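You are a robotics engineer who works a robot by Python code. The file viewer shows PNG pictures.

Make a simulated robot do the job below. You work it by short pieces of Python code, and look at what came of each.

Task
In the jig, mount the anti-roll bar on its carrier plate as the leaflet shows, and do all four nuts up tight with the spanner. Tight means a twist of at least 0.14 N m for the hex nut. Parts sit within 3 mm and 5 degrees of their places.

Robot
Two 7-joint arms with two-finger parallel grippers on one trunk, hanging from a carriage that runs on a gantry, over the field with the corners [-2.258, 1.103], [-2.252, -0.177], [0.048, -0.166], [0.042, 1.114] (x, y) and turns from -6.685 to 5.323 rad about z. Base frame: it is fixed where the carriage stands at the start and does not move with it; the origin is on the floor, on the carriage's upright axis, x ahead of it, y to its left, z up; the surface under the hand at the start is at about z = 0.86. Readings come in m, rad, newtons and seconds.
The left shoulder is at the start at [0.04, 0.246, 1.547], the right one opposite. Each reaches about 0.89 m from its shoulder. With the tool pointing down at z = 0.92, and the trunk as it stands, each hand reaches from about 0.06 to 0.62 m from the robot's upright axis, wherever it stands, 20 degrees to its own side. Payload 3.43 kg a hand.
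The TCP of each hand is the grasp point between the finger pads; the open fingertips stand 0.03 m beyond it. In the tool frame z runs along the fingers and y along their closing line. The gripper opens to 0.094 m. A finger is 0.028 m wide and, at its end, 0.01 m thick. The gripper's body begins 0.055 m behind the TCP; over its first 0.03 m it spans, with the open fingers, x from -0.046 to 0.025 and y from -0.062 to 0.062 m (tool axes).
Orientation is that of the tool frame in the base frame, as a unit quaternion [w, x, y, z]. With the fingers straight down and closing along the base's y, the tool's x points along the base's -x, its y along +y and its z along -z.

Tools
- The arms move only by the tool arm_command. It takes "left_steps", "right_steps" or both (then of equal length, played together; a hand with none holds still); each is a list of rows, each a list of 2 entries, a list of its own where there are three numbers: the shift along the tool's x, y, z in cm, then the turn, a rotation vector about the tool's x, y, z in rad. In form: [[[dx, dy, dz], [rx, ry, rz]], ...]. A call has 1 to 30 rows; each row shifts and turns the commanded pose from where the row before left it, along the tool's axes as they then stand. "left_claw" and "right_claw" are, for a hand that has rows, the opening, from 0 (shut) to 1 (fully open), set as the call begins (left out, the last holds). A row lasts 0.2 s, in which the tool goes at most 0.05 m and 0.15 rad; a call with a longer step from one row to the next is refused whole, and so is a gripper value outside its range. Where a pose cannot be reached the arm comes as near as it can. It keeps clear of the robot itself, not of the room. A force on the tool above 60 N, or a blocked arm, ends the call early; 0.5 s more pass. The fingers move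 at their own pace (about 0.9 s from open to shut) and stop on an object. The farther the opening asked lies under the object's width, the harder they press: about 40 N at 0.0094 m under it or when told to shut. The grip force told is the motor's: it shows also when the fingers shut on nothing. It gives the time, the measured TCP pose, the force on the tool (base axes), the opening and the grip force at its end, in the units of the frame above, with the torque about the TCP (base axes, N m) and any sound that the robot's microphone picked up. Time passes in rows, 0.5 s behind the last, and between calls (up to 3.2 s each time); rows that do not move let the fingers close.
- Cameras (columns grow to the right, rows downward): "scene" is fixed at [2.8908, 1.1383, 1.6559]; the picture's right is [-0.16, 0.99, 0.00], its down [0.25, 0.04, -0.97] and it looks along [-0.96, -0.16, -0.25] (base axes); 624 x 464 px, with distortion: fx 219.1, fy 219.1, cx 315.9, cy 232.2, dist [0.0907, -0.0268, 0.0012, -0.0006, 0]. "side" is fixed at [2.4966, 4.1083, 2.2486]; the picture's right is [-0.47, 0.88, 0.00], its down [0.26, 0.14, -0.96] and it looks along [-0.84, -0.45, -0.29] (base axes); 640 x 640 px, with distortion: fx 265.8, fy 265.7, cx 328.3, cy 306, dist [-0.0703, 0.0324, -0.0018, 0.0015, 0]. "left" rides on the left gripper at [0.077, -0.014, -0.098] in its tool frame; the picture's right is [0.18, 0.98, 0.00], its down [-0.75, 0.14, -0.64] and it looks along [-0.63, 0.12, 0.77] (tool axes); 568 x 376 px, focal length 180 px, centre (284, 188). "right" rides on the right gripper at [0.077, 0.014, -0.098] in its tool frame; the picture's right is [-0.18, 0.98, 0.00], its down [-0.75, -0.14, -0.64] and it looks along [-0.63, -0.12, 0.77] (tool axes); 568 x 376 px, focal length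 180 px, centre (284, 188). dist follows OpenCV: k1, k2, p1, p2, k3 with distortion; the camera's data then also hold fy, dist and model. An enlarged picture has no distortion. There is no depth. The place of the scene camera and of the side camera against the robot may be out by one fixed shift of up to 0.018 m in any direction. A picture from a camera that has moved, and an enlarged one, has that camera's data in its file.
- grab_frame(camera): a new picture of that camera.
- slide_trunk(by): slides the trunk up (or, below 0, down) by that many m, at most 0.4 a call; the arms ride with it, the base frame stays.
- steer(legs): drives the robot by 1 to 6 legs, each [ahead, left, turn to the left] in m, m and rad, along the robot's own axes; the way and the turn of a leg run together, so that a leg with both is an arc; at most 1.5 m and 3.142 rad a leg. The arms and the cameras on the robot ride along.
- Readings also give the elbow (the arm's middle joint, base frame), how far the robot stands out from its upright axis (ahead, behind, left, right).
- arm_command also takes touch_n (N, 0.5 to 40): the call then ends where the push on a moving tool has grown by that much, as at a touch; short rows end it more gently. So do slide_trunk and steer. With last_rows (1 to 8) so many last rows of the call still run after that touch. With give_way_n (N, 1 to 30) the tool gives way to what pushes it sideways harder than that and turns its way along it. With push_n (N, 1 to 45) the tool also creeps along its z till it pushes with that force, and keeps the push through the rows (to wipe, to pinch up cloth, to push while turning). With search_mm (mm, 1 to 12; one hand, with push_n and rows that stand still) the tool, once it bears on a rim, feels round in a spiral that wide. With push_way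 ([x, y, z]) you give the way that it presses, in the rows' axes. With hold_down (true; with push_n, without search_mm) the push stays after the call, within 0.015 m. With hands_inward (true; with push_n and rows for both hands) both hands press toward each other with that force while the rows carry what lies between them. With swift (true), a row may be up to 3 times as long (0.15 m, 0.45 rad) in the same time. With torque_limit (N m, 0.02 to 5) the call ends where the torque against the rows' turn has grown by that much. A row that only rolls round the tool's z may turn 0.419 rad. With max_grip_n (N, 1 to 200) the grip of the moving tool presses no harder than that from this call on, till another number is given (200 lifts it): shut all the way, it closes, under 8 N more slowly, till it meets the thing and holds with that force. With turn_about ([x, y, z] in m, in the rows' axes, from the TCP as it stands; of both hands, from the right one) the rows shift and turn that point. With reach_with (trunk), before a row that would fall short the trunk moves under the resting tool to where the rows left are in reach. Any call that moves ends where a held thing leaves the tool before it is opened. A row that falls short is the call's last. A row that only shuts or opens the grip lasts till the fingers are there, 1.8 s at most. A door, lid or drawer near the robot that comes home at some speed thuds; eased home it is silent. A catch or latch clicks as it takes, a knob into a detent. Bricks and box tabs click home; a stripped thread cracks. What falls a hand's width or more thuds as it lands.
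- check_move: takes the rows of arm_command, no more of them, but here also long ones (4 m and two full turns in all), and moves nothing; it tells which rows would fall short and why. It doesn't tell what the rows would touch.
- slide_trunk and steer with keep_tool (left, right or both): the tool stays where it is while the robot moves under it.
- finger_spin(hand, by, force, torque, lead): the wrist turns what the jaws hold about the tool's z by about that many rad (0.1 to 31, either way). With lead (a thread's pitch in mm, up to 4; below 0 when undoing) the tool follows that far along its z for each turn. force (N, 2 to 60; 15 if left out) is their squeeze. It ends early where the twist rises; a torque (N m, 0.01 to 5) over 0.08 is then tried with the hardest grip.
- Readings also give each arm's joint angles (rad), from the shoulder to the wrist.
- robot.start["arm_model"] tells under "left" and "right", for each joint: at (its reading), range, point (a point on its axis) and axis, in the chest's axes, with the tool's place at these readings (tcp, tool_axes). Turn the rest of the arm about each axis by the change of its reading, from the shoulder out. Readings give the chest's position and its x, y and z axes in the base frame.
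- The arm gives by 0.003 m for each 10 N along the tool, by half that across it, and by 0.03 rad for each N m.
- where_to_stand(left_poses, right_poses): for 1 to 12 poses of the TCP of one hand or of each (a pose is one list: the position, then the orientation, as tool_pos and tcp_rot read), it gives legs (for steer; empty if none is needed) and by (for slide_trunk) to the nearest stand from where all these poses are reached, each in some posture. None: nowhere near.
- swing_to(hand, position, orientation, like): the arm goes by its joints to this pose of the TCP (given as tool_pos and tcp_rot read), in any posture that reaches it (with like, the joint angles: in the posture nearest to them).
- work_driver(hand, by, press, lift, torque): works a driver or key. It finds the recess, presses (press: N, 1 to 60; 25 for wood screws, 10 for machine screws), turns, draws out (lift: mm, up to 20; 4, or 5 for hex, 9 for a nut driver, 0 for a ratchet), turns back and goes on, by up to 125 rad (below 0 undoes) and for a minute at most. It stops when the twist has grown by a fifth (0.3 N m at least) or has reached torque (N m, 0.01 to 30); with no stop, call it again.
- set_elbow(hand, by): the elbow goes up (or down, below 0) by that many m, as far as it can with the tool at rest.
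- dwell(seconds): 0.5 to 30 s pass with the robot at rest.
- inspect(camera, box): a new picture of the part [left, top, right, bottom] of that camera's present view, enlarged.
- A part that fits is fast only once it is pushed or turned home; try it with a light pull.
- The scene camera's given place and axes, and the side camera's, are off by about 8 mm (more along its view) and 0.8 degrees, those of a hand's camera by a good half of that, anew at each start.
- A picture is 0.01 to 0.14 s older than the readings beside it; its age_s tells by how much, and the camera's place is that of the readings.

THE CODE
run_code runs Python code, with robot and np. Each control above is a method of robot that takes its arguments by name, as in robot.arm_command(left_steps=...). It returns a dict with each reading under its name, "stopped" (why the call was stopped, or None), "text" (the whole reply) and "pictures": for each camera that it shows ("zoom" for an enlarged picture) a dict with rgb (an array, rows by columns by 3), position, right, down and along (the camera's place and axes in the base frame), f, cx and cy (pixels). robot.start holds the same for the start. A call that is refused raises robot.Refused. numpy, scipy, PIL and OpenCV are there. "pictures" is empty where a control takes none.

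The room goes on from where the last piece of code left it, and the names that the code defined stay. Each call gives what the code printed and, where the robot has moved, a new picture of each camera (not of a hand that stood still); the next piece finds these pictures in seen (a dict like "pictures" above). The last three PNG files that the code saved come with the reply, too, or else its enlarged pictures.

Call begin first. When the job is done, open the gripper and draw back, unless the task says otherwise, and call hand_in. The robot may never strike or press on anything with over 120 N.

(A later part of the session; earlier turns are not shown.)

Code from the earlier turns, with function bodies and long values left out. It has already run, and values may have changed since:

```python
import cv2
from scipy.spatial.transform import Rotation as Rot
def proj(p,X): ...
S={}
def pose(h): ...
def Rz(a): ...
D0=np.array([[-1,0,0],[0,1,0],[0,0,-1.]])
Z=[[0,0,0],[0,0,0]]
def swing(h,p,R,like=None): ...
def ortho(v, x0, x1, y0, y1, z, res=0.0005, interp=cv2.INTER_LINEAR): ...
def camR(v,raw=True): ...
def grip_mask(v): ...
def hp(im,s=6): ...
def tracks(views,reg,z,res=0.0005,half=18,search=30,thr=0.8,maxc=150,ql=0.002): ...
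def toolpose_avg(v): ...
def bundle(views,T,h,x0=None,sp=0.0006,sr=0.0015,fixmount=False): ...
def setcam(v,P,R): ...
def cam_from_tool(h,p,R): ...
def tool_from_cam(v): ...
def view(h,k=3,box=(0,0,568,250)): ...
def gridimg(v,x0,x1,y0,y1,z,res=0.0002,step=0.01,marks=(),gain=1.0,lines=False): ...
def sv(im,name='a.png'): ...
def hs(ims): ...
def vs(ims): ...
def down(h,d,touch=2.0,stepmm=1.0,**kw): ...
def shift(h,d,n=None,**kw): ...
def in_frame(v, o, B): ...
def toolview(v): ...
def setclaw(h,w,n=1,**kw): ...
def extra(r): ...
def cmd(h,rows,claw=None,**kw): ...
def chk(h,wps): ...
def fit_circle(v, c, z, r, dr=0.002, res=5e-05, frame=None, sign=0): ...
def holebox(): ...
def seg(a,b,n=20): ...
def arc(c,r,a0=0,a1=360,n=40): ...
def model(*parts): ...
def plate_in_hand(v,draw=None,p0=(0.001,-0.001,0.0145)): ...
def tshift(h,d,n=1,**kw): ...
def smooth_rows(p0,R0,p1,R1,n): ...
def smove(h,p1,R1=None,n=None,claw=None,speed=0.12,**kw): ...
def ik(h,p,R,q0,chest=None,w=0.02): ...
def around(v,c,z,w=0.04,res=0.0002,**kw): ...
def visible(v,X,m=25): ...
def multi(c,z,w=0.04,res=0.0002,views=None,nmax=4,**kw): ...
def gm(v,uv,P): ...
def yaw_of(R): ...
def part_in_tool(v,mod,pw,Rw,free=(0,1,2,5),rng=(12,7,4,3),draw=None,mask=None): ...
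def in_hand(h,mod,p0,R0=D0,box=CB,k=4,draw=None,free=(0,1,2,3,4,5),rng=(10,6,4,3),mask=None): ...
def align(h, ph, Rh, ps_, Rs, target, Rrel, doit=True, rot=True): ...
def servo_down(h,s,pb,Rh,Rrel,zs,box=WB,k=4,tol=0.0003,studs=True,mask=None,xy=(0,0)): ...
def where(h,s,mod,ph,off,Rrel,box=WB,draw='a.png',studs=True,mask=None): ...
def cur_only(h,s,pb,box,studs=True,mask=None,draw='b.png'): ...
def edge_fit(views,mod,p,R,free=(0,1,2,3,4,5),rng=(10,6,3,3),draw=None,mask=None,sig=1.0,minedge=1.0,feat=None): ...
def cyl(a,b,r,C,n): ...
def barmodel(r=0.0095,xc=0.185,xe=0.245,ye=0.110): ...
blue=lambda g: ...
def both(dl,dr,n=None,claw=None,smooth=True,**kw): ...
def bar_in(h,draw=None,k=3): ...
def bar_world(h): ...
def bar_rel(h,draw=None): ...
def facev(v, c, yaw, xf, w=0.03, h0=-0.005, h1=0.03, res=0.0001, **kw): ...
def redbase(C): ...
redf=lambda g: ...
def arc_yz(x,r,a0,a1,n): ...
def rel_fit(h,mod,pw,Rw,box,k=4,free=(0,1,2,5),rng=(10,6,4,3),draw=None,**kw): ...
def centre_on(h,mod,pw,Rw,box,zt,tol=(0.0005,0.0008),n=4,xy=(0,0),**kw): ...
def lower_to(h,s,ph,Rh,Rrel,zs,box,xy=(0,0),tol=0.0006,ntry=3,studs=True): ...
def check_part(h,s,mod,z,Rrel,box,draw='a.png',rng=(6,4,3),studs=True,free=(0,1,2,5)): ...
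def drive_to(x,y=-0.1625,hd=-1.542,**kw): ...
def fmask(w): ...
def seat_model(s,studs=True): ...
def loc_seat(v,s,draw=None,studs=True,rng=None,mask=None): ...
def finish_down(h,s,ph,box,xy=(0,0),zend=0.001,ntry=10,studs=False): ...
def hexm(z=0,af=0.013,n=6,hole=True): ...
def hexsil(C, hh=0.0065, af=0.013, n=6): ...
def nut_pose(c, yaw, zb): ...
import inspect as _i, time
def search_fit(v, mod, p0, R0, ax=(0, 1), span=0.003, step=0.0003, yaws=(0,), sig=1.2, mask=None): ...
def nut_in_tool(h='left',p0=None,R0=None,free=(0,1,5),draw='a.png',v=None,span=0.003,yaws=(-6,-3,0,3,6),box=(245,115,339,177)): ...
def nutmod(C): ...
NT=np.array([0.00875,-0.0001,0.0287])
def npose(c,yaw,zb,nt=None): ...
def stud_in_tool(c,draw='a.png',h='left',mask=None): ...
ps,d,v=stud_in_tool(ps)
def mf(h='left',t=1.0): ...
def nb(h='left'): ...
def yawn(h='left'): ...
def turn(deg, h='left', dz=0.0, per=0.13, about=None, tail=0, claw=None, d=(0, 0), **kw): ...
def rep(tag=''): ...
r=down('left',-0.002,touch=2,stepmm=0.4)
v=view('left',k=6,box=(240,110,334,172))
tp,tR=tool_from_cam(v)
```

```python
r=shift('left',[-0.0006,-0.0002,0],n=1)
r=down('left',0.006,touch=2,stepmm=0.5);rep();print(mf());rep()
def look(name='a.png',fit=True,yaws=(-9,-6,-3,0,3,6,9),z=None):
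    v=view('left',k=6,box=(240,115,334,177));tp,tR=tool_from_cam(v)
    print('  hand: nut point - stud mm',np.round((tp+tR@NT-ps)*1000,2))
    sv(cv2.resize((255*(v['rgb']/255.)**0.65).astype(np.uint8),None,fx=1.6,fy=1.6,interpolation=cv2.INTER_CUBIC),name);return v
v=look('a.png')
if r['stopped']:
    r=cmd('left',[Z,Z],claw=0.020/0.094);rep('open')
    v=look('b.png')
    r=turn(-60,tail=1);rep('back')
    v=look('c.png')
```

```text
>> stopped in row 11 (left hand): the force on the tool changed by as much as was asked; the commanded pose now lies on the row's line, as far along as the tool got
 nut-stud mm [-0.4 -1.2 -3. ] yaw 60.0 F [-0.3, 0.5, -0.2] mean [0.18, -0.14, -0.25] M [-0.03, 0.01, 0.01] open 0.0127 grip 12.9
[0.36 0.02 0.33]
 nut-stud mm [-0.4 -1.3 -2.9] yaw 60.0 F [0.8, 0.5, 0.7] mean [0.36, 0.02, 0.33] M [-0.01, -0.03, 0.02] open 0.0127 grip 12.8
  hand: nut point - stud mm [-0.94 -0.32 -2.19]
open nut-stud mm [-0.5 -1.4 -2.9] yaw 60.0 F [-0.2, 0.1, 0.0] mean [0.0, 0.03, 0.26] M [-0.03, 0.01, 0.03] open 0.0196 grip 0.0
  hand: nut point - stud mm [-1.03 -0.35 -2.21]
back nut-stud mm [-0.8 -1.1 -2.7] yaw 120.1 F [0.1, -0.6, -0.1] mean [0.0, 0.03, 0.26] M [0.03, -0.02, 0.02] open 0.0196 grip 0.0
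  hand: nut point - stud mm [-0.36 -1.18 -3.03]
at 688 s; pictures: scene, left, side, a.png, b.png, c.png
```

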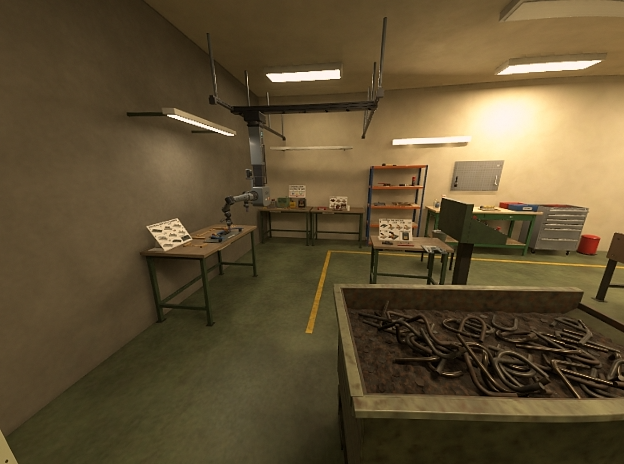

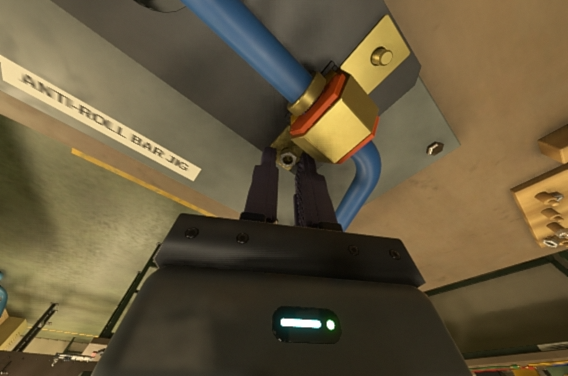

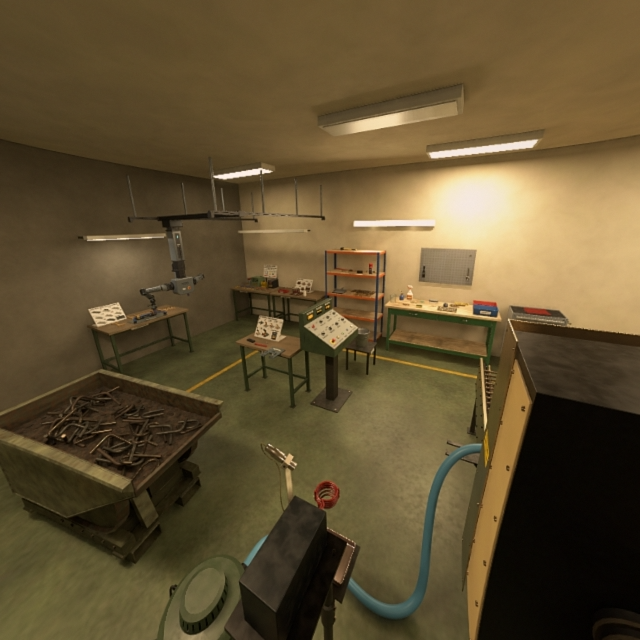

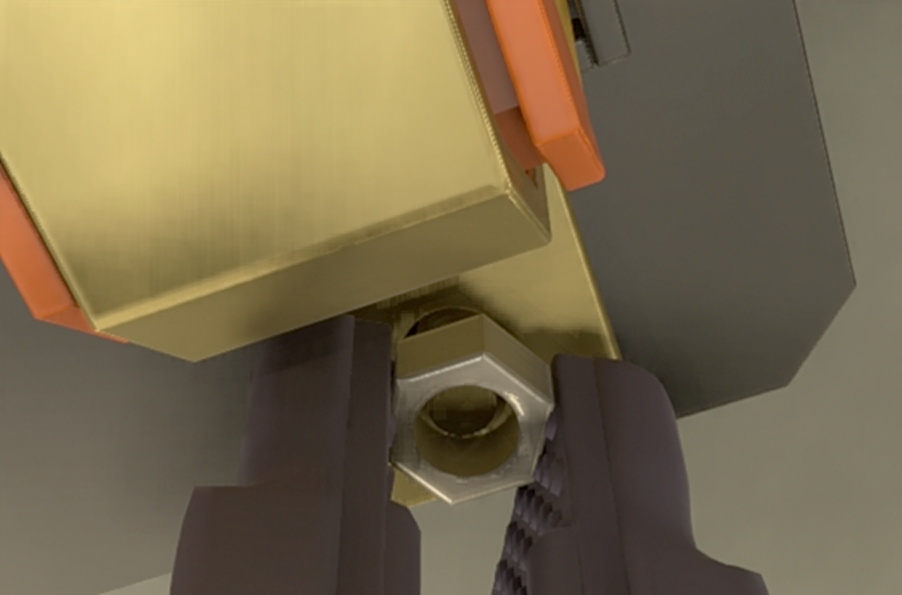

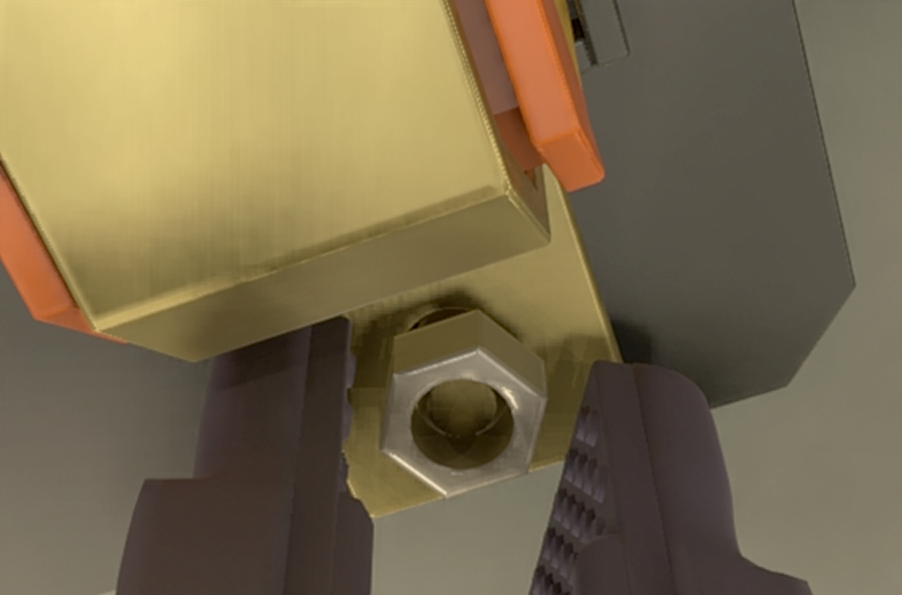

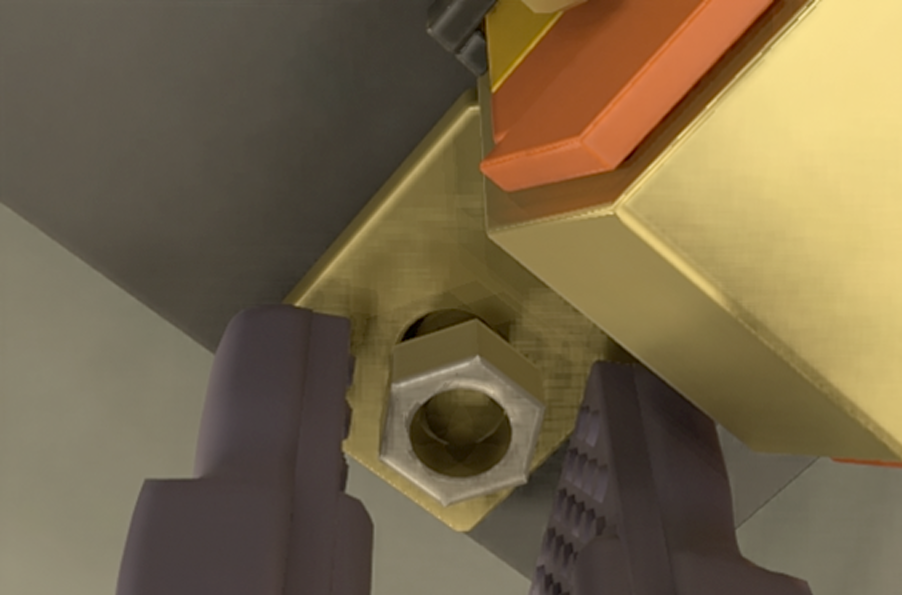

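```python
def nutfit(v,p0=None,draw=None,yaws=(-9,-6,-3,0,3,6,9),span=0.002):
    tv=toolview(v)
    if p0 is None: p0=NT-[0,0,0.0065]
    sc,p,R=search_fit(tv,nutmod,np.array(p0),D0,span=span,yaws=yaws,step=0.00025)
    p,R,q=edge_fit(tv,nutmod,p,R,free=(0,1,5),rng=(3,2,2),draw=draw)
    return p,np.degrees(Rot.from_matrix(R@D0.T).as_rotvec()[2]),q
def stroke(push=2.5,deg=60,verbose=True):
    r=cmd('left',[Z],claw=0.0)
    if verbose: rep(' shut')
    r=turn(deg,push_n=push,tail=2) if push else turn(deg,tail=2)
    rep(' turn')
    r=cmd('left',[Z],claw=0.020/0.094)
    if verbose: rep(' open')
    r=turn(-deg)
    if verbose: rep(' back')
print(nutfit(v))
for i in range(2):
    stroke();v=look('abc'[i]+'.png');print(nutfit(v))
```

```text
(array([ 0.0085, -0.0006,  0.0222]), np.float64(-0.23219422333999204), (72, 0.37))
 shut nut-stud mm [-0.7 -1.1 -2.8] yaw 120.1 F [-0.1, -0.1, 1.3] mean [0.04, 0.04, -0.15] M [0.01, 0.01, 0.05] open 0.0126 grip 12.6
 turn nut-stud mm [-1.5  0.2 -3.7] yaw 59.8 F [-1.4, -0.9, 3.1] mean [-2.62, -0.71, 2.94] M [-0.01, 0.06, 0.0] open 0.0126 grip 12.2
 open nut-stud mm [-0.5 -1.1 -3.1] yaw 60.3 F [0.0, 0.1, 0.5] mean [-0.67, -0.1, 0.82] M [-0.02, 0.02, 0.05] open 0.0195 grip 0.0
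 back nut-stud mm [-0.6 -0.9 -4.2] yaw 120.2 F [0.4, 0.2, 0.1] mean [-0.67, -0.1, 0.82] M [-0.03, 0.01, -0.01] open 0.0195 grip 0.0
  hand: nut point - stud mm [-0.6  -0.98 -4.13]
(array([ 0.0086, -0.0004,  0.0222]), np.float64(0.3959007090187752), (67, 0.28))
 shut nut-stud mm [-0.6 -0.9 -4.2] yaw 120.2 F [0.4, -0.1, 0.1] mean [0.35, -0.09, 0.04] M [0.01, -0.02, -0.01] open 0.0126 grip 13.0
 turn nut-stud mm [-1.  -0.9 -3.5] yaw 59.8 F [-1.4, -0.4, 2.1] mean [-1.6, -0.3, 2.9] M [-0.05, 0.03, 0.0] open 0.0126 grip 12.5
 open nut-stud mm [ 1.1 -1.  -4.6] yaw 59.7 F [0.3, 0.1, -0.7] mean [-0.87, 0.2, 0.95] M [-0.02, 0.0, 0.0] open 0.0195 grip 0.0
 back nut-stud mm [-1.4  0.2 -4.3] yaw 120.0 F [-0.2, -0.4, -0.1] mean [-0.87, 0.2, 0.95] M [-0.03, 0.0, -0.02] open 0.0195 grip 0.0
  hand: nut point - stud mm [-0.44  0.98 -3.86]
(array([ 0.0097, -0.0002,  0.0222]), np.float64(0.51867663984769), (68, 0.28))
at 701 s; pictures: scene, side, a.png, b.png
```

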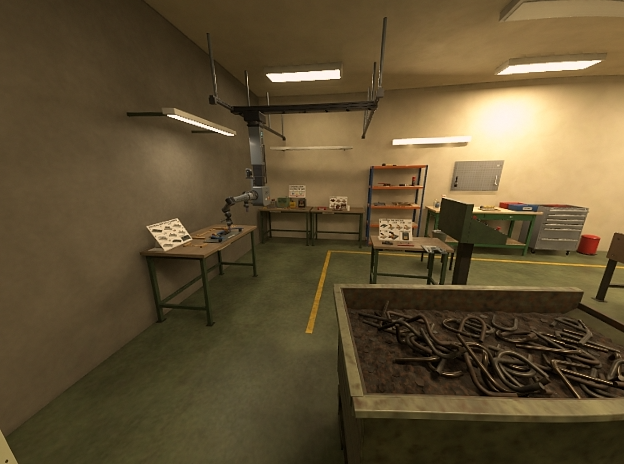

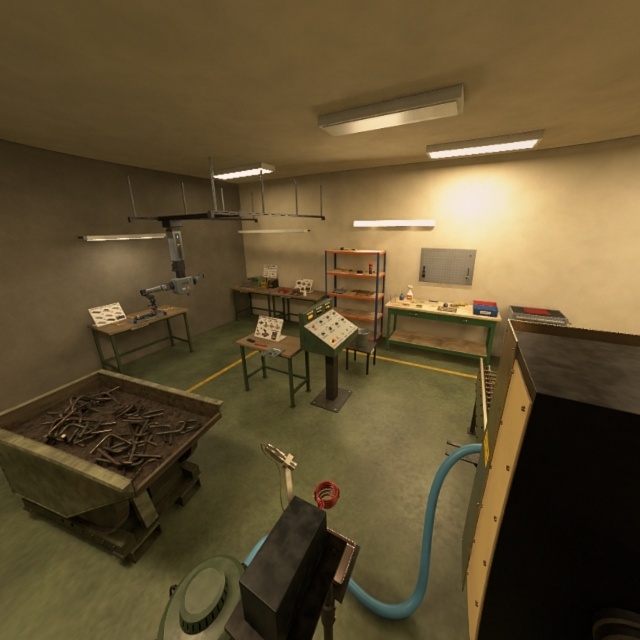

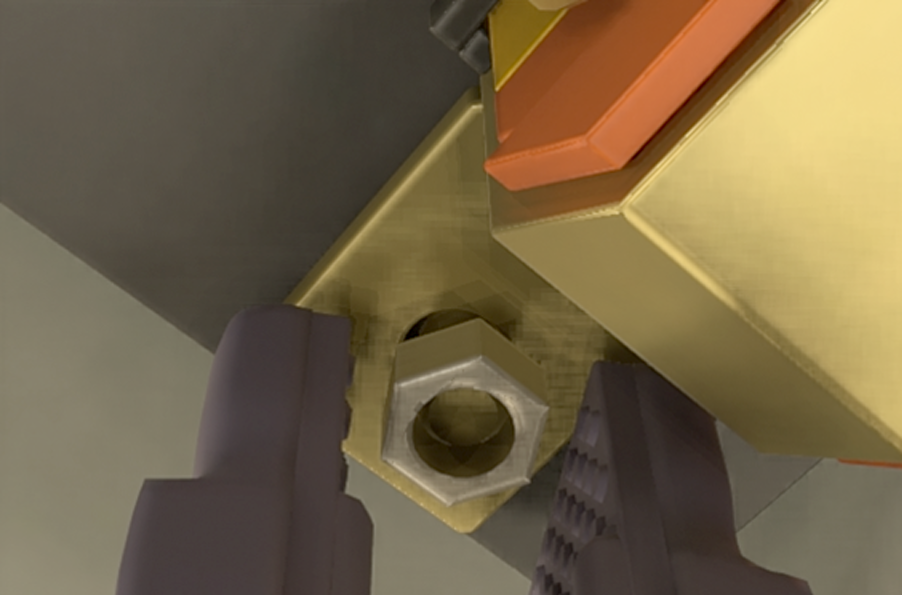

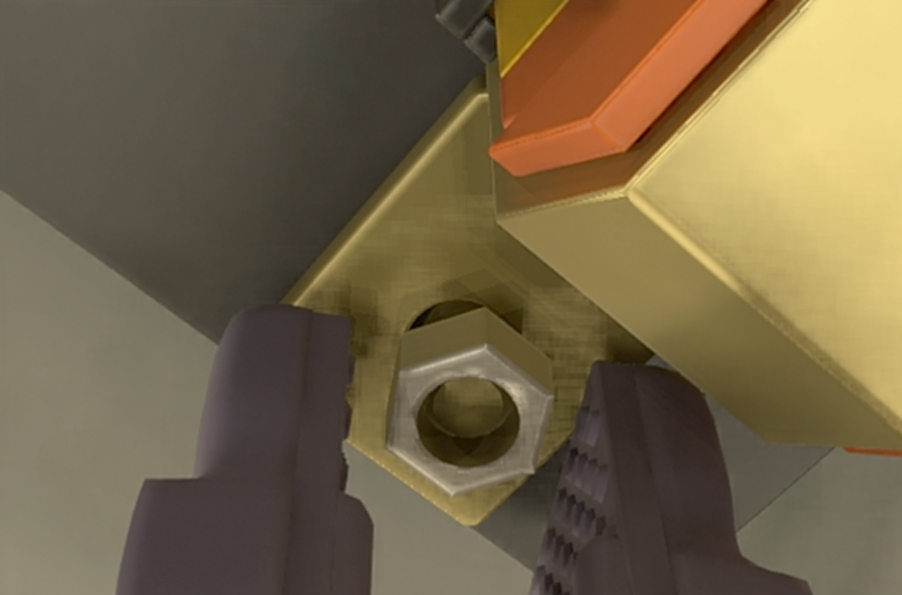

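```python
r=cmd('left',[Z],claw=0.0);rep('shut')
r=down('left',-0.0025,touch=2.5,stepmm=0.4);rep();print(mf());rep()
v=look('a.png')
```

```text
shut nut-stud mm [-1.4 -0.1 -2.1] yaw 120.0 F [-0.5, -0.5, -0.3] mean [-0.14, -0.04, 0.13] M [0.01, 0.0, -0.02] open 0.0125 grip 13.8
   >> stopped in row 4 (left hand): the force on the tool changed by as much as was asked; the commanded pose now lies on the row's line, as far along as the tool got
 nut-stud mm [-1.5 -0.1 -2.1] yaw 119.8 F [-2.4, 0.6, -0.3] mean [-0.14, -0.04, 0.13] M [-0.01, 0.03, -0.02] open 0.0124 grip 12.2
[-2.44 -0.42  0.24]
 nut-stud mm [-1.5 -0.2 -2.1] yaw 119.8 F [-2.7, 0.0, 0.5] mean [-2.44, -0.42, 0.24] M [-0.01, 0.04, -0.01] open 0.0124 grip 12.6
  hand: nut point - stud mm [-0.6   0.38 -3.13]
at 705 s; pictures: scene, left, side, a.png
```

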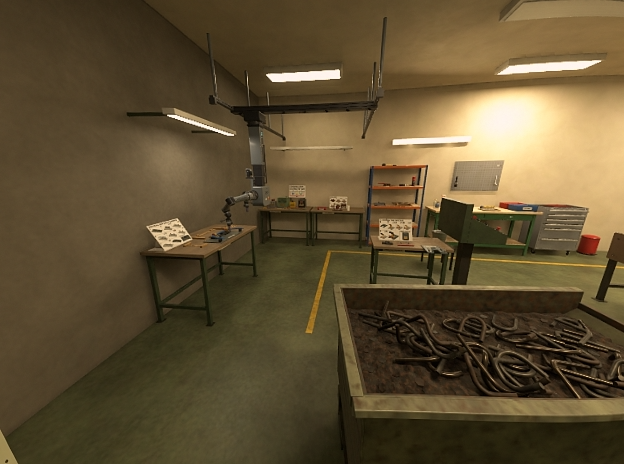

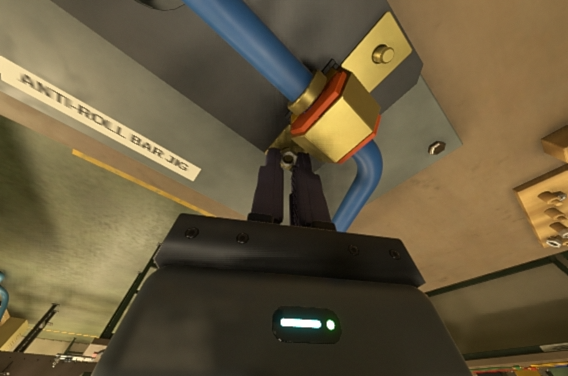

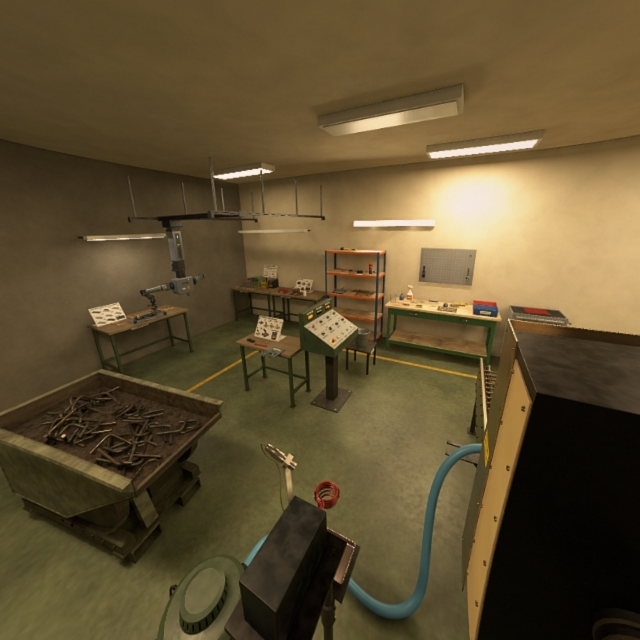

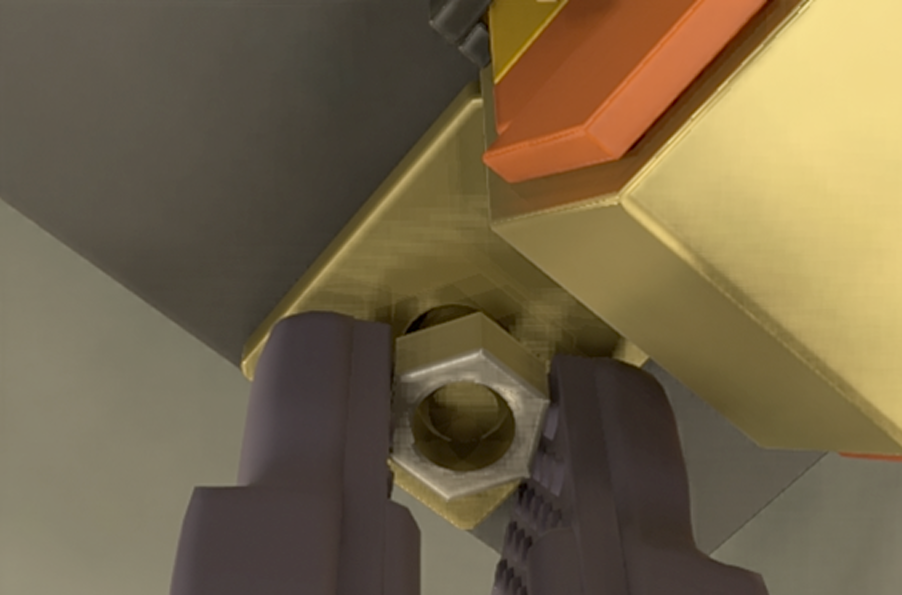

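```python
def nudge(d,tail=4,**kw):
    return cmd('left',[[[float(t) for t in pose('left')[1].T@np.array(d)*100],[0,0,0]]]+[Z]*tail,**kw)
tot=0
for i in range(3):
    r=nudge([-0.0003 if i==0 else 0,0,0.0007]);tot+=0.0007;rep()
    if S['left_mean force'][2]<-1.5: break
v=look('a.png')
```

```text
nut-stud mm [-1.4 -0.1 -2.1] yaw 119.8 F [-2.1, -0.5, -0.4] mean [-2.16, -1.26, -0.36] M [0.0, 0.08, 0.01] open 0.0124 grip 13.0
 nut-stud mm [-1.4 -0.2 -2.1] yaw 120.0 F [-0.1, 0.2, -3.3] mean [-0.46, 0.29, -2.93] M [0.07, 0.01, 0.03] open 0.0124 grip 13.0
  hand: nut point - stud mm [-1.03 -0.06 -3.01]
at 707 s; pictures: scene, side, a.png
```

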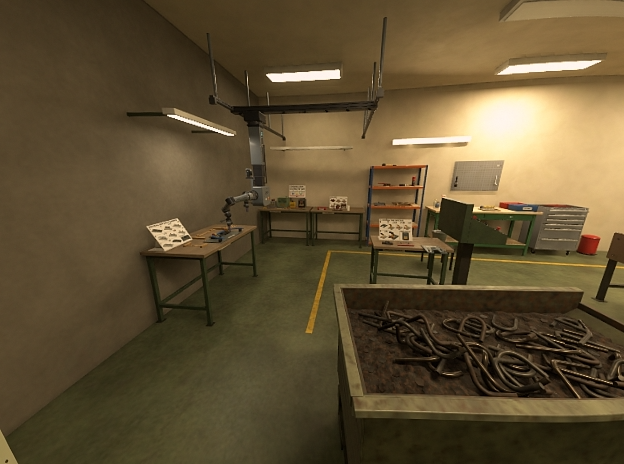

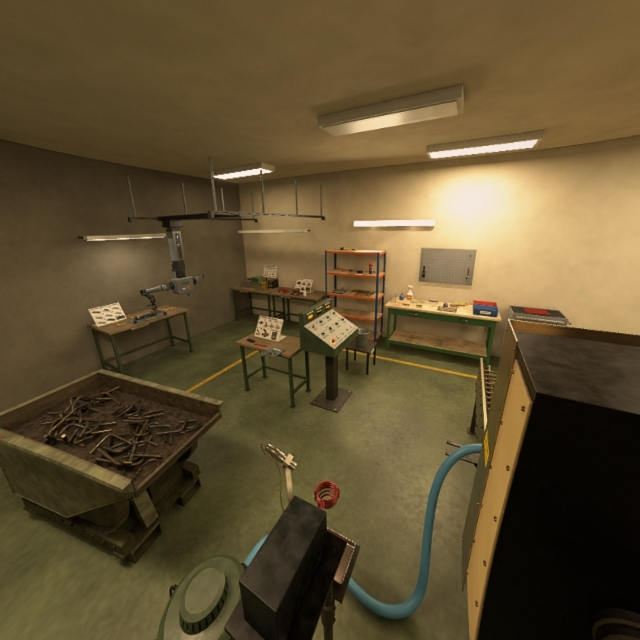

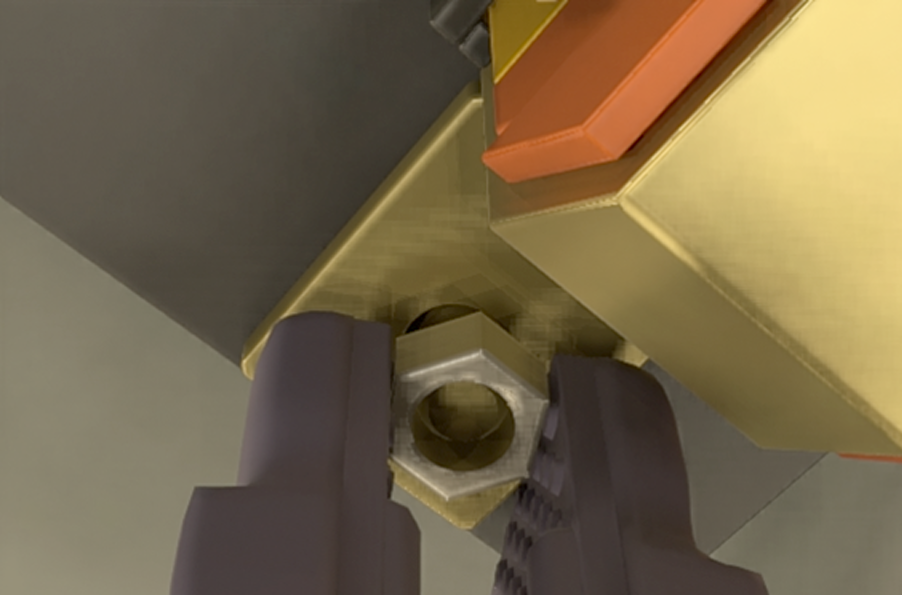

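```python
def nut_depth(v,draw=None,z0=None):
    # how far the stud's top lies under the nut's top face, from the two outlines in one picture
    tv=toolview(v)
    sc,p,R=search_fit(tv,nutmod,NT-[0,0,0.0065],D0,span=0.0025,yaws=(-9,-6,-3,0,3,6,9),step=0.00025)
    p,R,q=edge_fit(tv,nutmod,p,R,free=(0,1,5),rng=(3,2,2))
    g=cv2.GaussianBlur(np.sqrt(v['rgb'].astype(np.float32))*16,(0,0),1.0)
    gx=cv2.Sobel(g,cv2.CV_32F,1,0,ksize=3)/8;gy=cv2.Sobel(g,cv2.CV_32F,0,1,ksize=3)/8
    P0,T0=arc([0,0,0],0.00305,110,250,20);best=[]
    ds=np.arange(-0.0042,0.0055,0.0001)
    for d in ds:
        P=p+P0+[0,0,d];uv=proj(tv,P).astype(np.float32);t=proj(tv,P+1e-4*T0)-uv;t/=np.linalg.norm(t,axis=1)[:,None];n=np.stack([-t[:,1],t[:,0]],1)
        e=cv2.remap(gx,uv[None,:,0],uv[None,:,1],cv2.INTER_LINEAR)[0]*n[:,:1]+cv2.remap(gy,uv[None,:,0],uv[None,:,1],cv2.INTER_LINEAR)[0]*n[:,1:]
        best.append(np.linalg.norm(e,axis=1).mean())
    return p,np.degrees(Rot.from_matrix(R@D0.T).as_rotvec()[2]),ds,np.array(best),tv
LOG=[]
def run_stroke(dz=0.000208,tl=None,deg=60,quiet=False):
    r=cmd('left',[Z],claw=0.0);w=S['left_opening']
    kw={'torque_limit':tl} if tl else {}
    y0=yawn();r=turn(deg,dz=dz,tail=2,**kw);F=np.array(S['left_mean force']);M=np.array(S['left_moment'])
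    done=((y0-yawn()+180)%360)-180
    if not quiet: print('turned %.1f'%done,'nut-stud',np.round((nb()-ps)*1000,1),'F',F,'Mz %.2f'%M[2],'open',w,S['left_opening'],S['left_grip_force'])
    LOG.append((nb()-ps,F,M))
    if r['stopped'] or r['short']: return r
    cmd('left',[Z],claw=0.020/0.094)
    d=pose('left')[1].T@np.array([F[0],F[1],0])*0.00005
    turn(-deg,d=np.clip(d[:2],-0.0002,0.0002));return r
r=nudge([0,0,-0.0010]);rep()
r=cmd('left',[Z],claw=0.0,max_grip_n=10)
t0=time.time()
for i in range(12):
    r=run_stroke()
    if r['stopped'] or r['short']: break
    if i in(5,11):
        v=look('ab'[i//6]+'.png');print(nutfit(v))
print(time.time()-t0)
```

```text
nut-stud mm [-1.4 -0.1 -2.1] yaw 120.0 F [0.1, 0.0, 0.7] mean [0.16, 0.5, 0.17] M [0.04, 0.02, 0.01] open 0.0124 grip 13.0
turned 59.6 nut-stud [-0.3 -0.1 -3.3] F [-1.19  0.68  0.45] Mz -0.02 open 0.0124 0.0124 13.2
turned 60.0 nut-stud [ 0.2 -0.  -4. ] F [ 1.52  2.16 -0.04] Mz 0.04 open 0.0126 0.0126 8.5
turned 60.1 nut-stud [-1.7 -1.6 -3.9] F [ 0.33 -0.13 -0.18] Mz -0.02 open 0.0128 0.0128 8.0
turned 60.2 nut-stud [-1.8 -1.5 -3.9] F [-0.19 -1.34  0.27] Mz -0.03 open 0.0124 0.0124 8.3
turned 60.1 nut-stud [-1.7 -1.  -3.9] F [ 0.59 -1.91  0.51] Mz -0.02 open 0.0128 0.0128 8.3
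turned 60.0 nut-stud [ 0.2  0.7 -2.4] F [ 0.87 -0.74  1.9 ] Mz 0.01 open 0.0126 0.0126 8.1
  hand: nut point - stud mm [-0.39  0.51 -3.97]
(array([ 0.0104, -0.0003,  0.0222]), np.float64(0.6743704113978509), (77, 0.45))
turned 60.0 nut-stud [-1.  -0.  -3.7] F [0.98 1.22 0.05] Mz -0.02 open 0.0125 0.0125 9.0
turned 59.9 nut-stud [-0.4  0.2 -3. ] F [1.14 0.98 0.4 ] Mz 0.00 open 0.0125 0.0125 8.1
turned 59.9 nut-stud [-1.  -1.3 -3.3] F [-0.08 -0.37 -0.22] Mz -0.02 open 0.0125 0.0125 7.5
turned 60.0 nut-stud [-0.1  0.1 -4.6] F [-0.69  0.78  0.51] Mz 0.03 open 0.0128 0.0128 8.1
turned 60.5 nut-stud [-0.7 -1.9 -4.8] F [-0.81 -1.64 -0.05] Mz 0.03 open 0.0126 0.0126 8.8
turned 59.8 nut-stud [-0.6 -1.6 -4.2] F [ 0.97 -2.24  1.98] Mz -0.02 open 0.0128 0.0128 8.0
  hand: nut point - stud mm [ 0.07 -0.35 -3.18]
(array([ 0.0104, -0.0004,  0.0222]), np.float64(-1.7647318485282344), (66, 0.43))
146.4783079624176
at 786 s; pictures: scene, left, side, a.png, b.png
```

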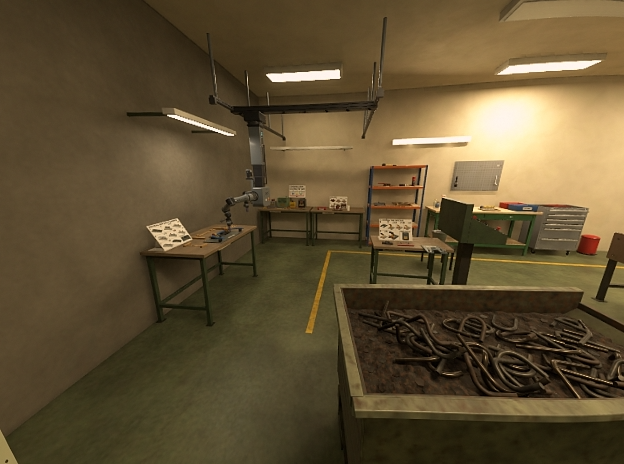

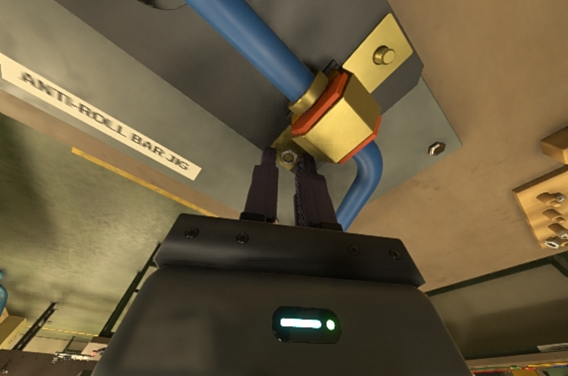

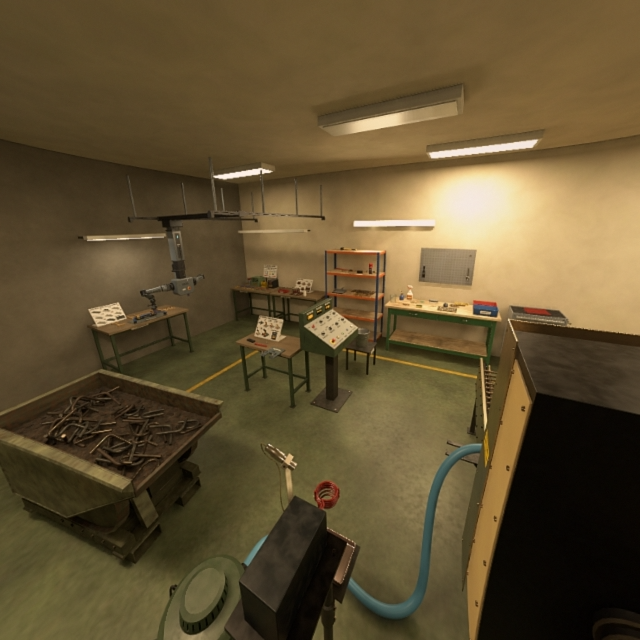

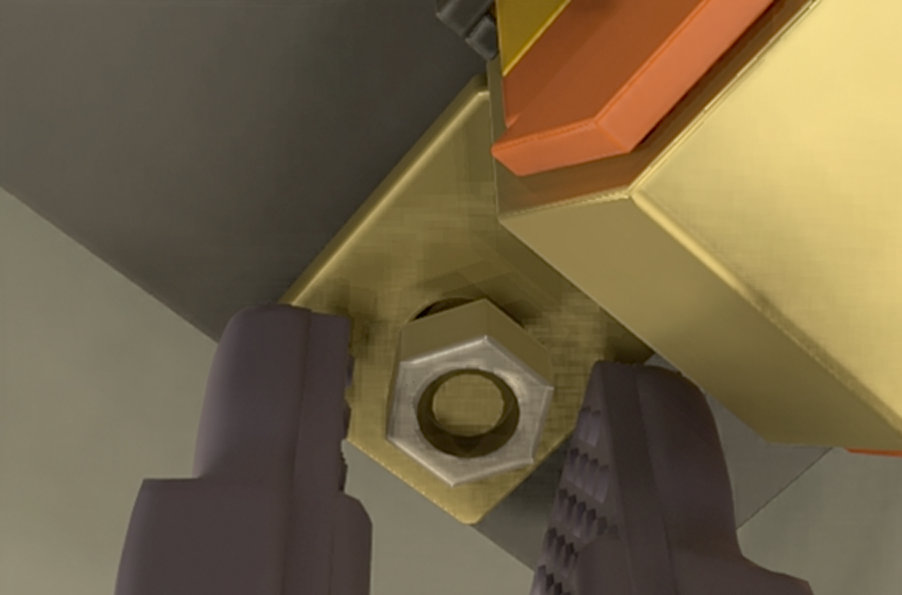

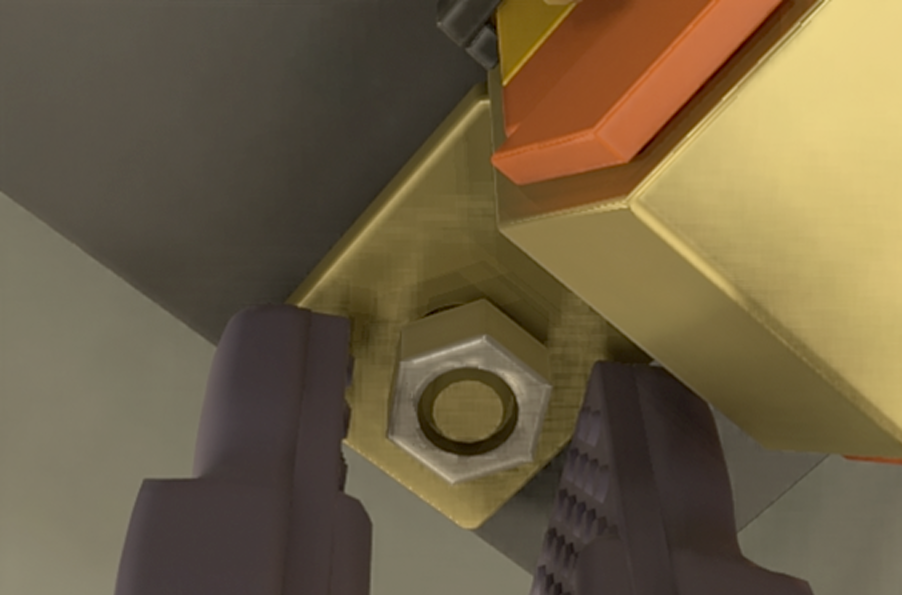

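```python
def depth(v,draw=None,guess=None):
    p,yw,ds,sc,tv=nut_depth(v)
    if guess is not None: sc=sc*(np.abs(ds-guess)<0.0012)
    d=ds[sc.argmax()]
    p2,_,q=edge_fit(tv,model(arc([0,0,0],0.00305,n=28)),p+[0,0,d],np.eye(3),free=(2,),rng=(2,2),draw=draw)
    d=p2[2]-p[2];print('  nut in tool',np.round(p*1000,2),'yaw %.1f'%yw,'stud top under nut top %.2f mm'%(d*1000),q);return d,p,yw
d,pn,yw=depth(v,'c.png',0.0003)
NZ=-(0.0065-d);print(NZ)   # nut's bottom against the stud's top
FLOOR=-0.0072
def run_stroke(tl=None,deg=60,quiet=False):
    global NZ
    r=cmd('left',[Z],claw=0.0);w=S['left_opening']
    kw={'torque_limit':tl} if tl else {}
    y0=yawn();r=turn(deg,dz=0.000208 if NZ>FLOOR else 0,tail=2,**kw);F=np.array(S['left_mean force']);M=np.array(S['left_moment'])
    done=((y0-yawn()+180)%360)-180;NZ-=0.00125*done/360;e=nb()-ps
    if not quiet: print('turned %.1f'%done,'NZ %.1f'%(NZ*1000),'hand',np.round(e*1000,1),'F',F,'Mz %.2f'%M[2],'open',w,S['left_opening'],S['left_grip_force'])
    LOG.append((e,F,M))
    if r['stopped'] or r['short']: return r
    cmd('left',[Z],claw=0.020/0.094);e=(e+nb()-ps)/2
    d=pose('left')[1].T@(np.array([F[0],F[1],0])*0.00005-0.15*np.array([e[0]+0.0005,e[1]+0.0003,0]))
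    turn(-deg,d=np.clip(d[:2],-0.0003,0.0003),dz=float(np.clip(0.4*(e[2]-max(NZ,FLOOR)),-0.0008,0.0008)));return r
r=nudge([0,0,-0.002],tail=0);rep()
for i in range(10):
    r=run_stroke()
    if r['stopped'] or r['short']: break
    if i in(4,9):
        v=look('ab'[i//5]+'.png');d,pn,yw=depth(v,None,0.0065+NZ)
```

```text
nut in tool [10.4  -0.38 22.2 ] yaw -1.8 stud top under nut top 0.35 mm (28, 0.73)
-0.0061536810880242114
 nut-stud mm [-0.3  1.4 -5.3] yaw 120.2 F [0.1, -0.4, -0.9] mean [0.92, -1.29, 1.44] M [0.02, 0.03, 0.0] open 0.0198 grip 0.0
turned 60.2 NZ -6.4 hand [-1.1 -0.2 -7.1] F [1.   0.57 0.27] Mz 0.02 open 0.013 0.013 7.6
turned 60.0 NZ -6.6 hand [-0.5 -1.  -6. ] F [ 1.6  -0.95 -0.72] Mz 0.02 open 0.0129 0.0129 7.5
turned 60.2 NZ -6.8 hand [-0.2 -0.8 -6.6] F [ 0.09 -0.75 -0.11] Mz -0.01 open 0.0127 0.0127 8.8
turned 60.1 NZ -7.0 hand [-0.2  0.4 -5.9] F [-0.67 -0.66  0.18] Mz 0.00 open 0.0127 0.0127 7.9
turned 60.0 NZ -7.2 hand [-0.6 -0.5 -5.7] F [ 0.82 -1.5   0.08] Mz 0.01 open 0.0128 0.0128 7.5
  hand: nut point - stud mm [-1.17  0.55 -7.14]
  nut in tool [10.08 -0.3  22.2 ] yaw -0.2 stud top under nut top -1.19 mm (25, 0.49)
turned 60.3 NZ -7.4 hand [-1.6  0.4 -6.8] F [ 1.97 -1.36 -0.25] Mz 0.02 open 0.0128 0.0128 8.7
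turned 60.1 NZ -7.6 hand [-0.5  0.4 -7.6] F [0.38 1.59 0.07] Mz 0.03 open 0.0125 0.0125 8.2
turned 60.0 NZ -7.8 hand [-0.5 -0.7 -7.3] F [-0.8  -1.31 -0.13] Mz 0.03 open 0.0127 0.0127 8.5
turned 60.3 NZ -8.0 hand [-0.7  0.6 -7.3] F [0.01 1.15 3.08] Mz 0.03 open 0.0128 0.0128 8.4
turned 60.0 NZ -8.2 hand [-1.1  0.1 -7.2] F [-0.28 -2.57  0.49] Mz 0.00 open 0.0128 0.0128 7.7
  hand: nut point - stud mm [ 0.12 -0.39 -6.02]
  nut in tool [ 9.35  0.29 22.2 ] yaw 0.6 stud top under nut top -2.24 mm (24, 0.41)
at 852 s; pictures: scene, left, side, c.png, a.png, b.png
```

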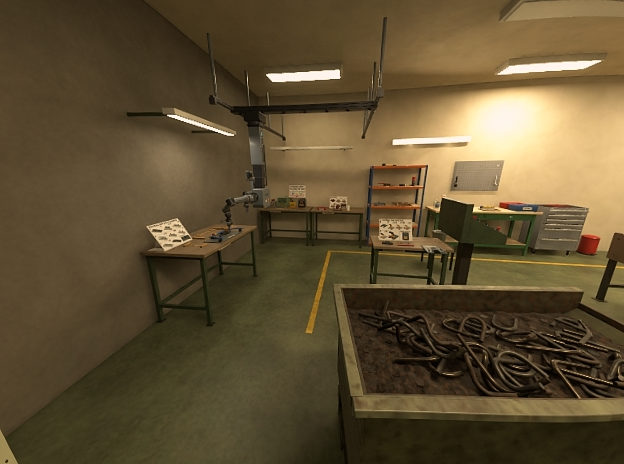

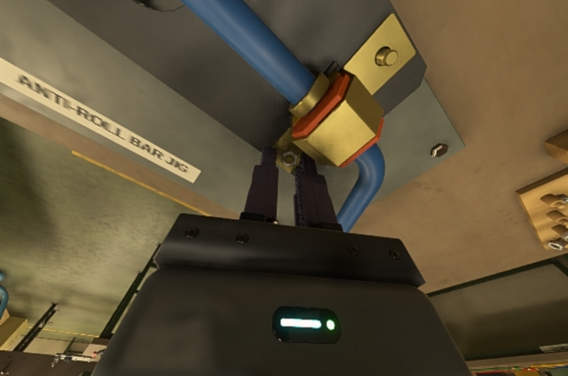

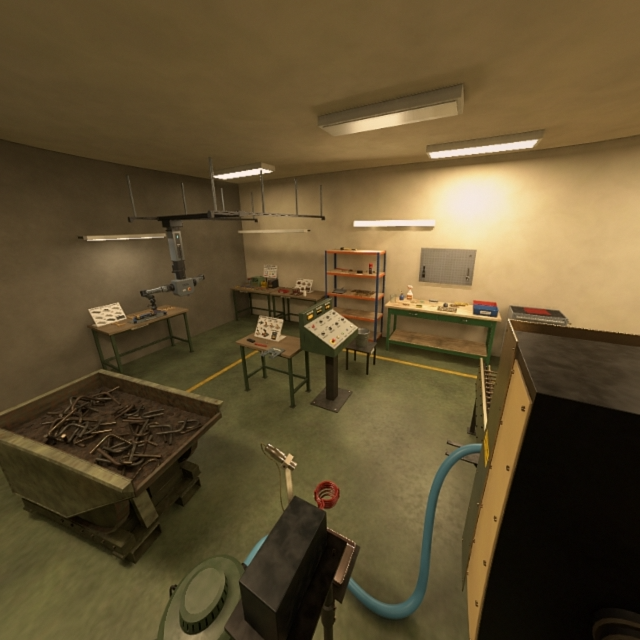

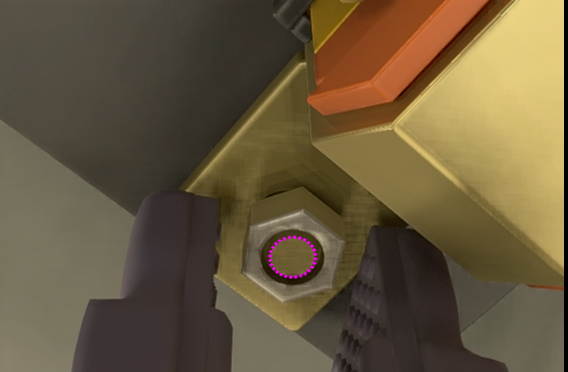

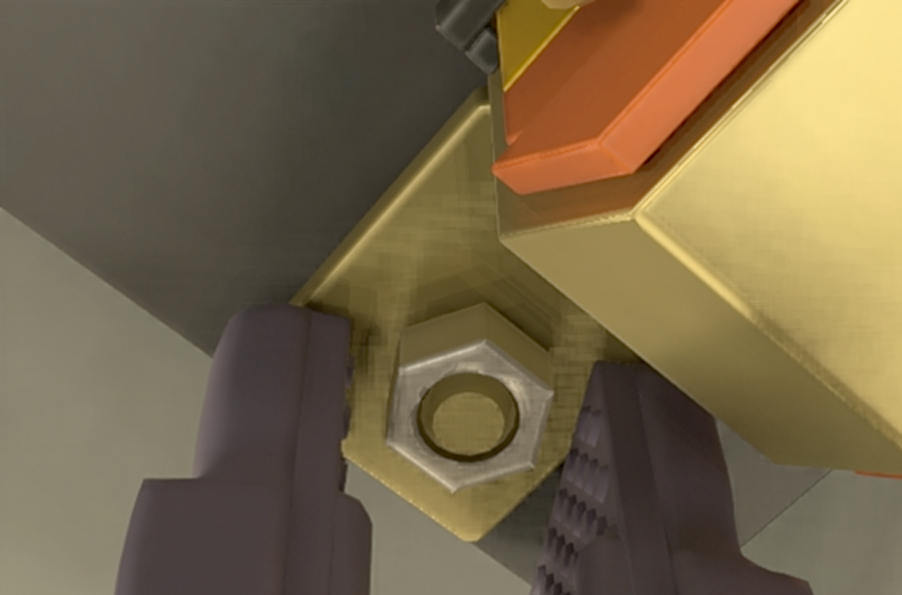

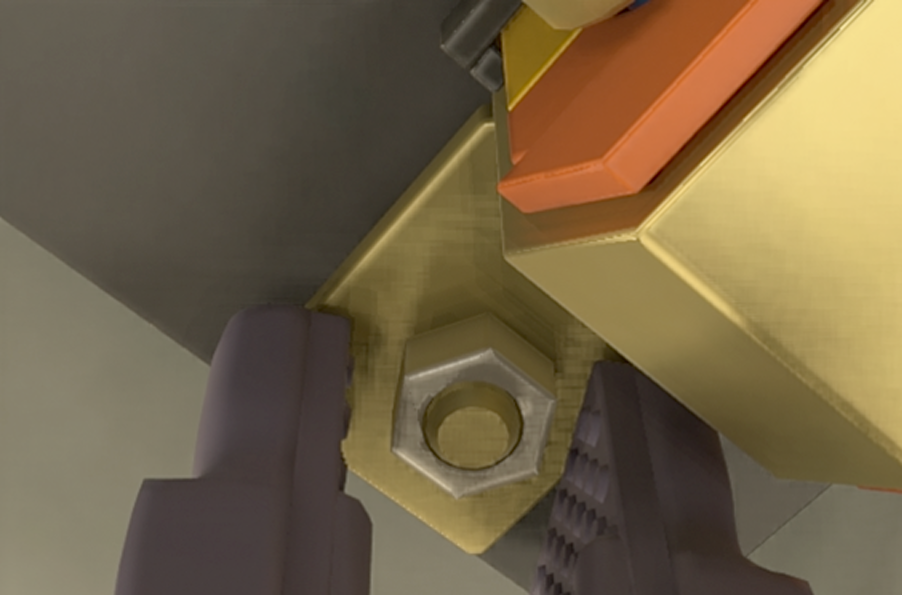

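```python
NZ=-0.0086
for i in range(9):
    r=run_stroke(tl=0.05)
    if r['stopped'] or r['short']: break
    v=look('a.png');d,pn,yw=depth(v,None,0.0065+NZ)
    if abs(yw)>5: break
rep();v=look('b.png')
```

```text
turned 60.3 NZ -8.8 hand [-1.1 -1.6 -6.7] F [-2.59 -0.44  3.16] Mz -0.01 open 0.0129 0.0129 8.0
  hand: nut point - stud mm [-0.63 -0.33 -7.01]
  nut in tool [10.36 -1.26 22.2 ] yaw 1.3 stud top under nut top -2.36 mm (25, 0.47)
turned 59.8 NZ -9.0 hand [-0.8 -1.3 -6.7] F [-0.53 -0.29 -0.09] Mz -0.04 open 0.0126 0.0126 8.9
  hand: nut point - stud mm [-0.2   0.47 -6.81]
  nut in tool [10.75 -0.3  22.2 ] yaw -0.3 stud top under nut top -2.68 mm (25, 0.51)
turned 60.2 NZ -9.2 hand [-0.5 -0.3 -5.8] F [-0.92  0.57  1.  ] Mz 0.01 open 0.0128 0.0127 11.7
  hand: nut point - stud mm [-0.9   0.43 -7.8 ]
  nut in tool [10.44 -0.84 22.2 ] yaw -0.2 stud top under nut top -3.01 mm (25, 0.48)
turned 60.2 NZ -9.4 hand [-0.5 -0.6 -8. ] F [-2.34 -1.08  0.  ] Mz 0.01 open 0.0127 0.0127 8.2
  hand: nut point - stud mm [-1.01  0.54 -7.89]
  nut in tool [10.57 -0.97 22.2 ] yaw 0.4 stud top under nut top -3.18 mm (27, 0.6)
turned 60.4 NZ -9.6 hand [-0.  -0.6 -8. ] F [ 0.3  -1.29 -0.32] Mz 0.02 open 0.0127 0.0127 8.1
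  hand: nut point - stud mm [ 0.93  0.24 -7.39]
  nut in tool [ 9.44  0.15 22.2 ] yaw -0.3 stud top under nut top -2.97 mm (19, 0.56)
   >> stopped in row 10 (left hand): the torque grew by the amount asked; the commanded pose is now the measured one
turned 51.7 NZ -9.8 hand [-0.2 -2.1 -6.6] F [-0.77  0.2  -0.11] Mz -0.03 open 0.0129 0.0128 11.4
 nut-stud mm [-0.2 -2.1 -6.6] yaw 68.4 F [-1.1, -1.0, -0.2] mean [-0.77, 0.2, -0.11] M [0.01, 0.03, -0.03] open 0.0128 grip 11.4
  hand: nut point - stud mm [-0.26 -0.65 -6.97]
at 888 s; pictures: scene, left, side, a.png, b.png
```

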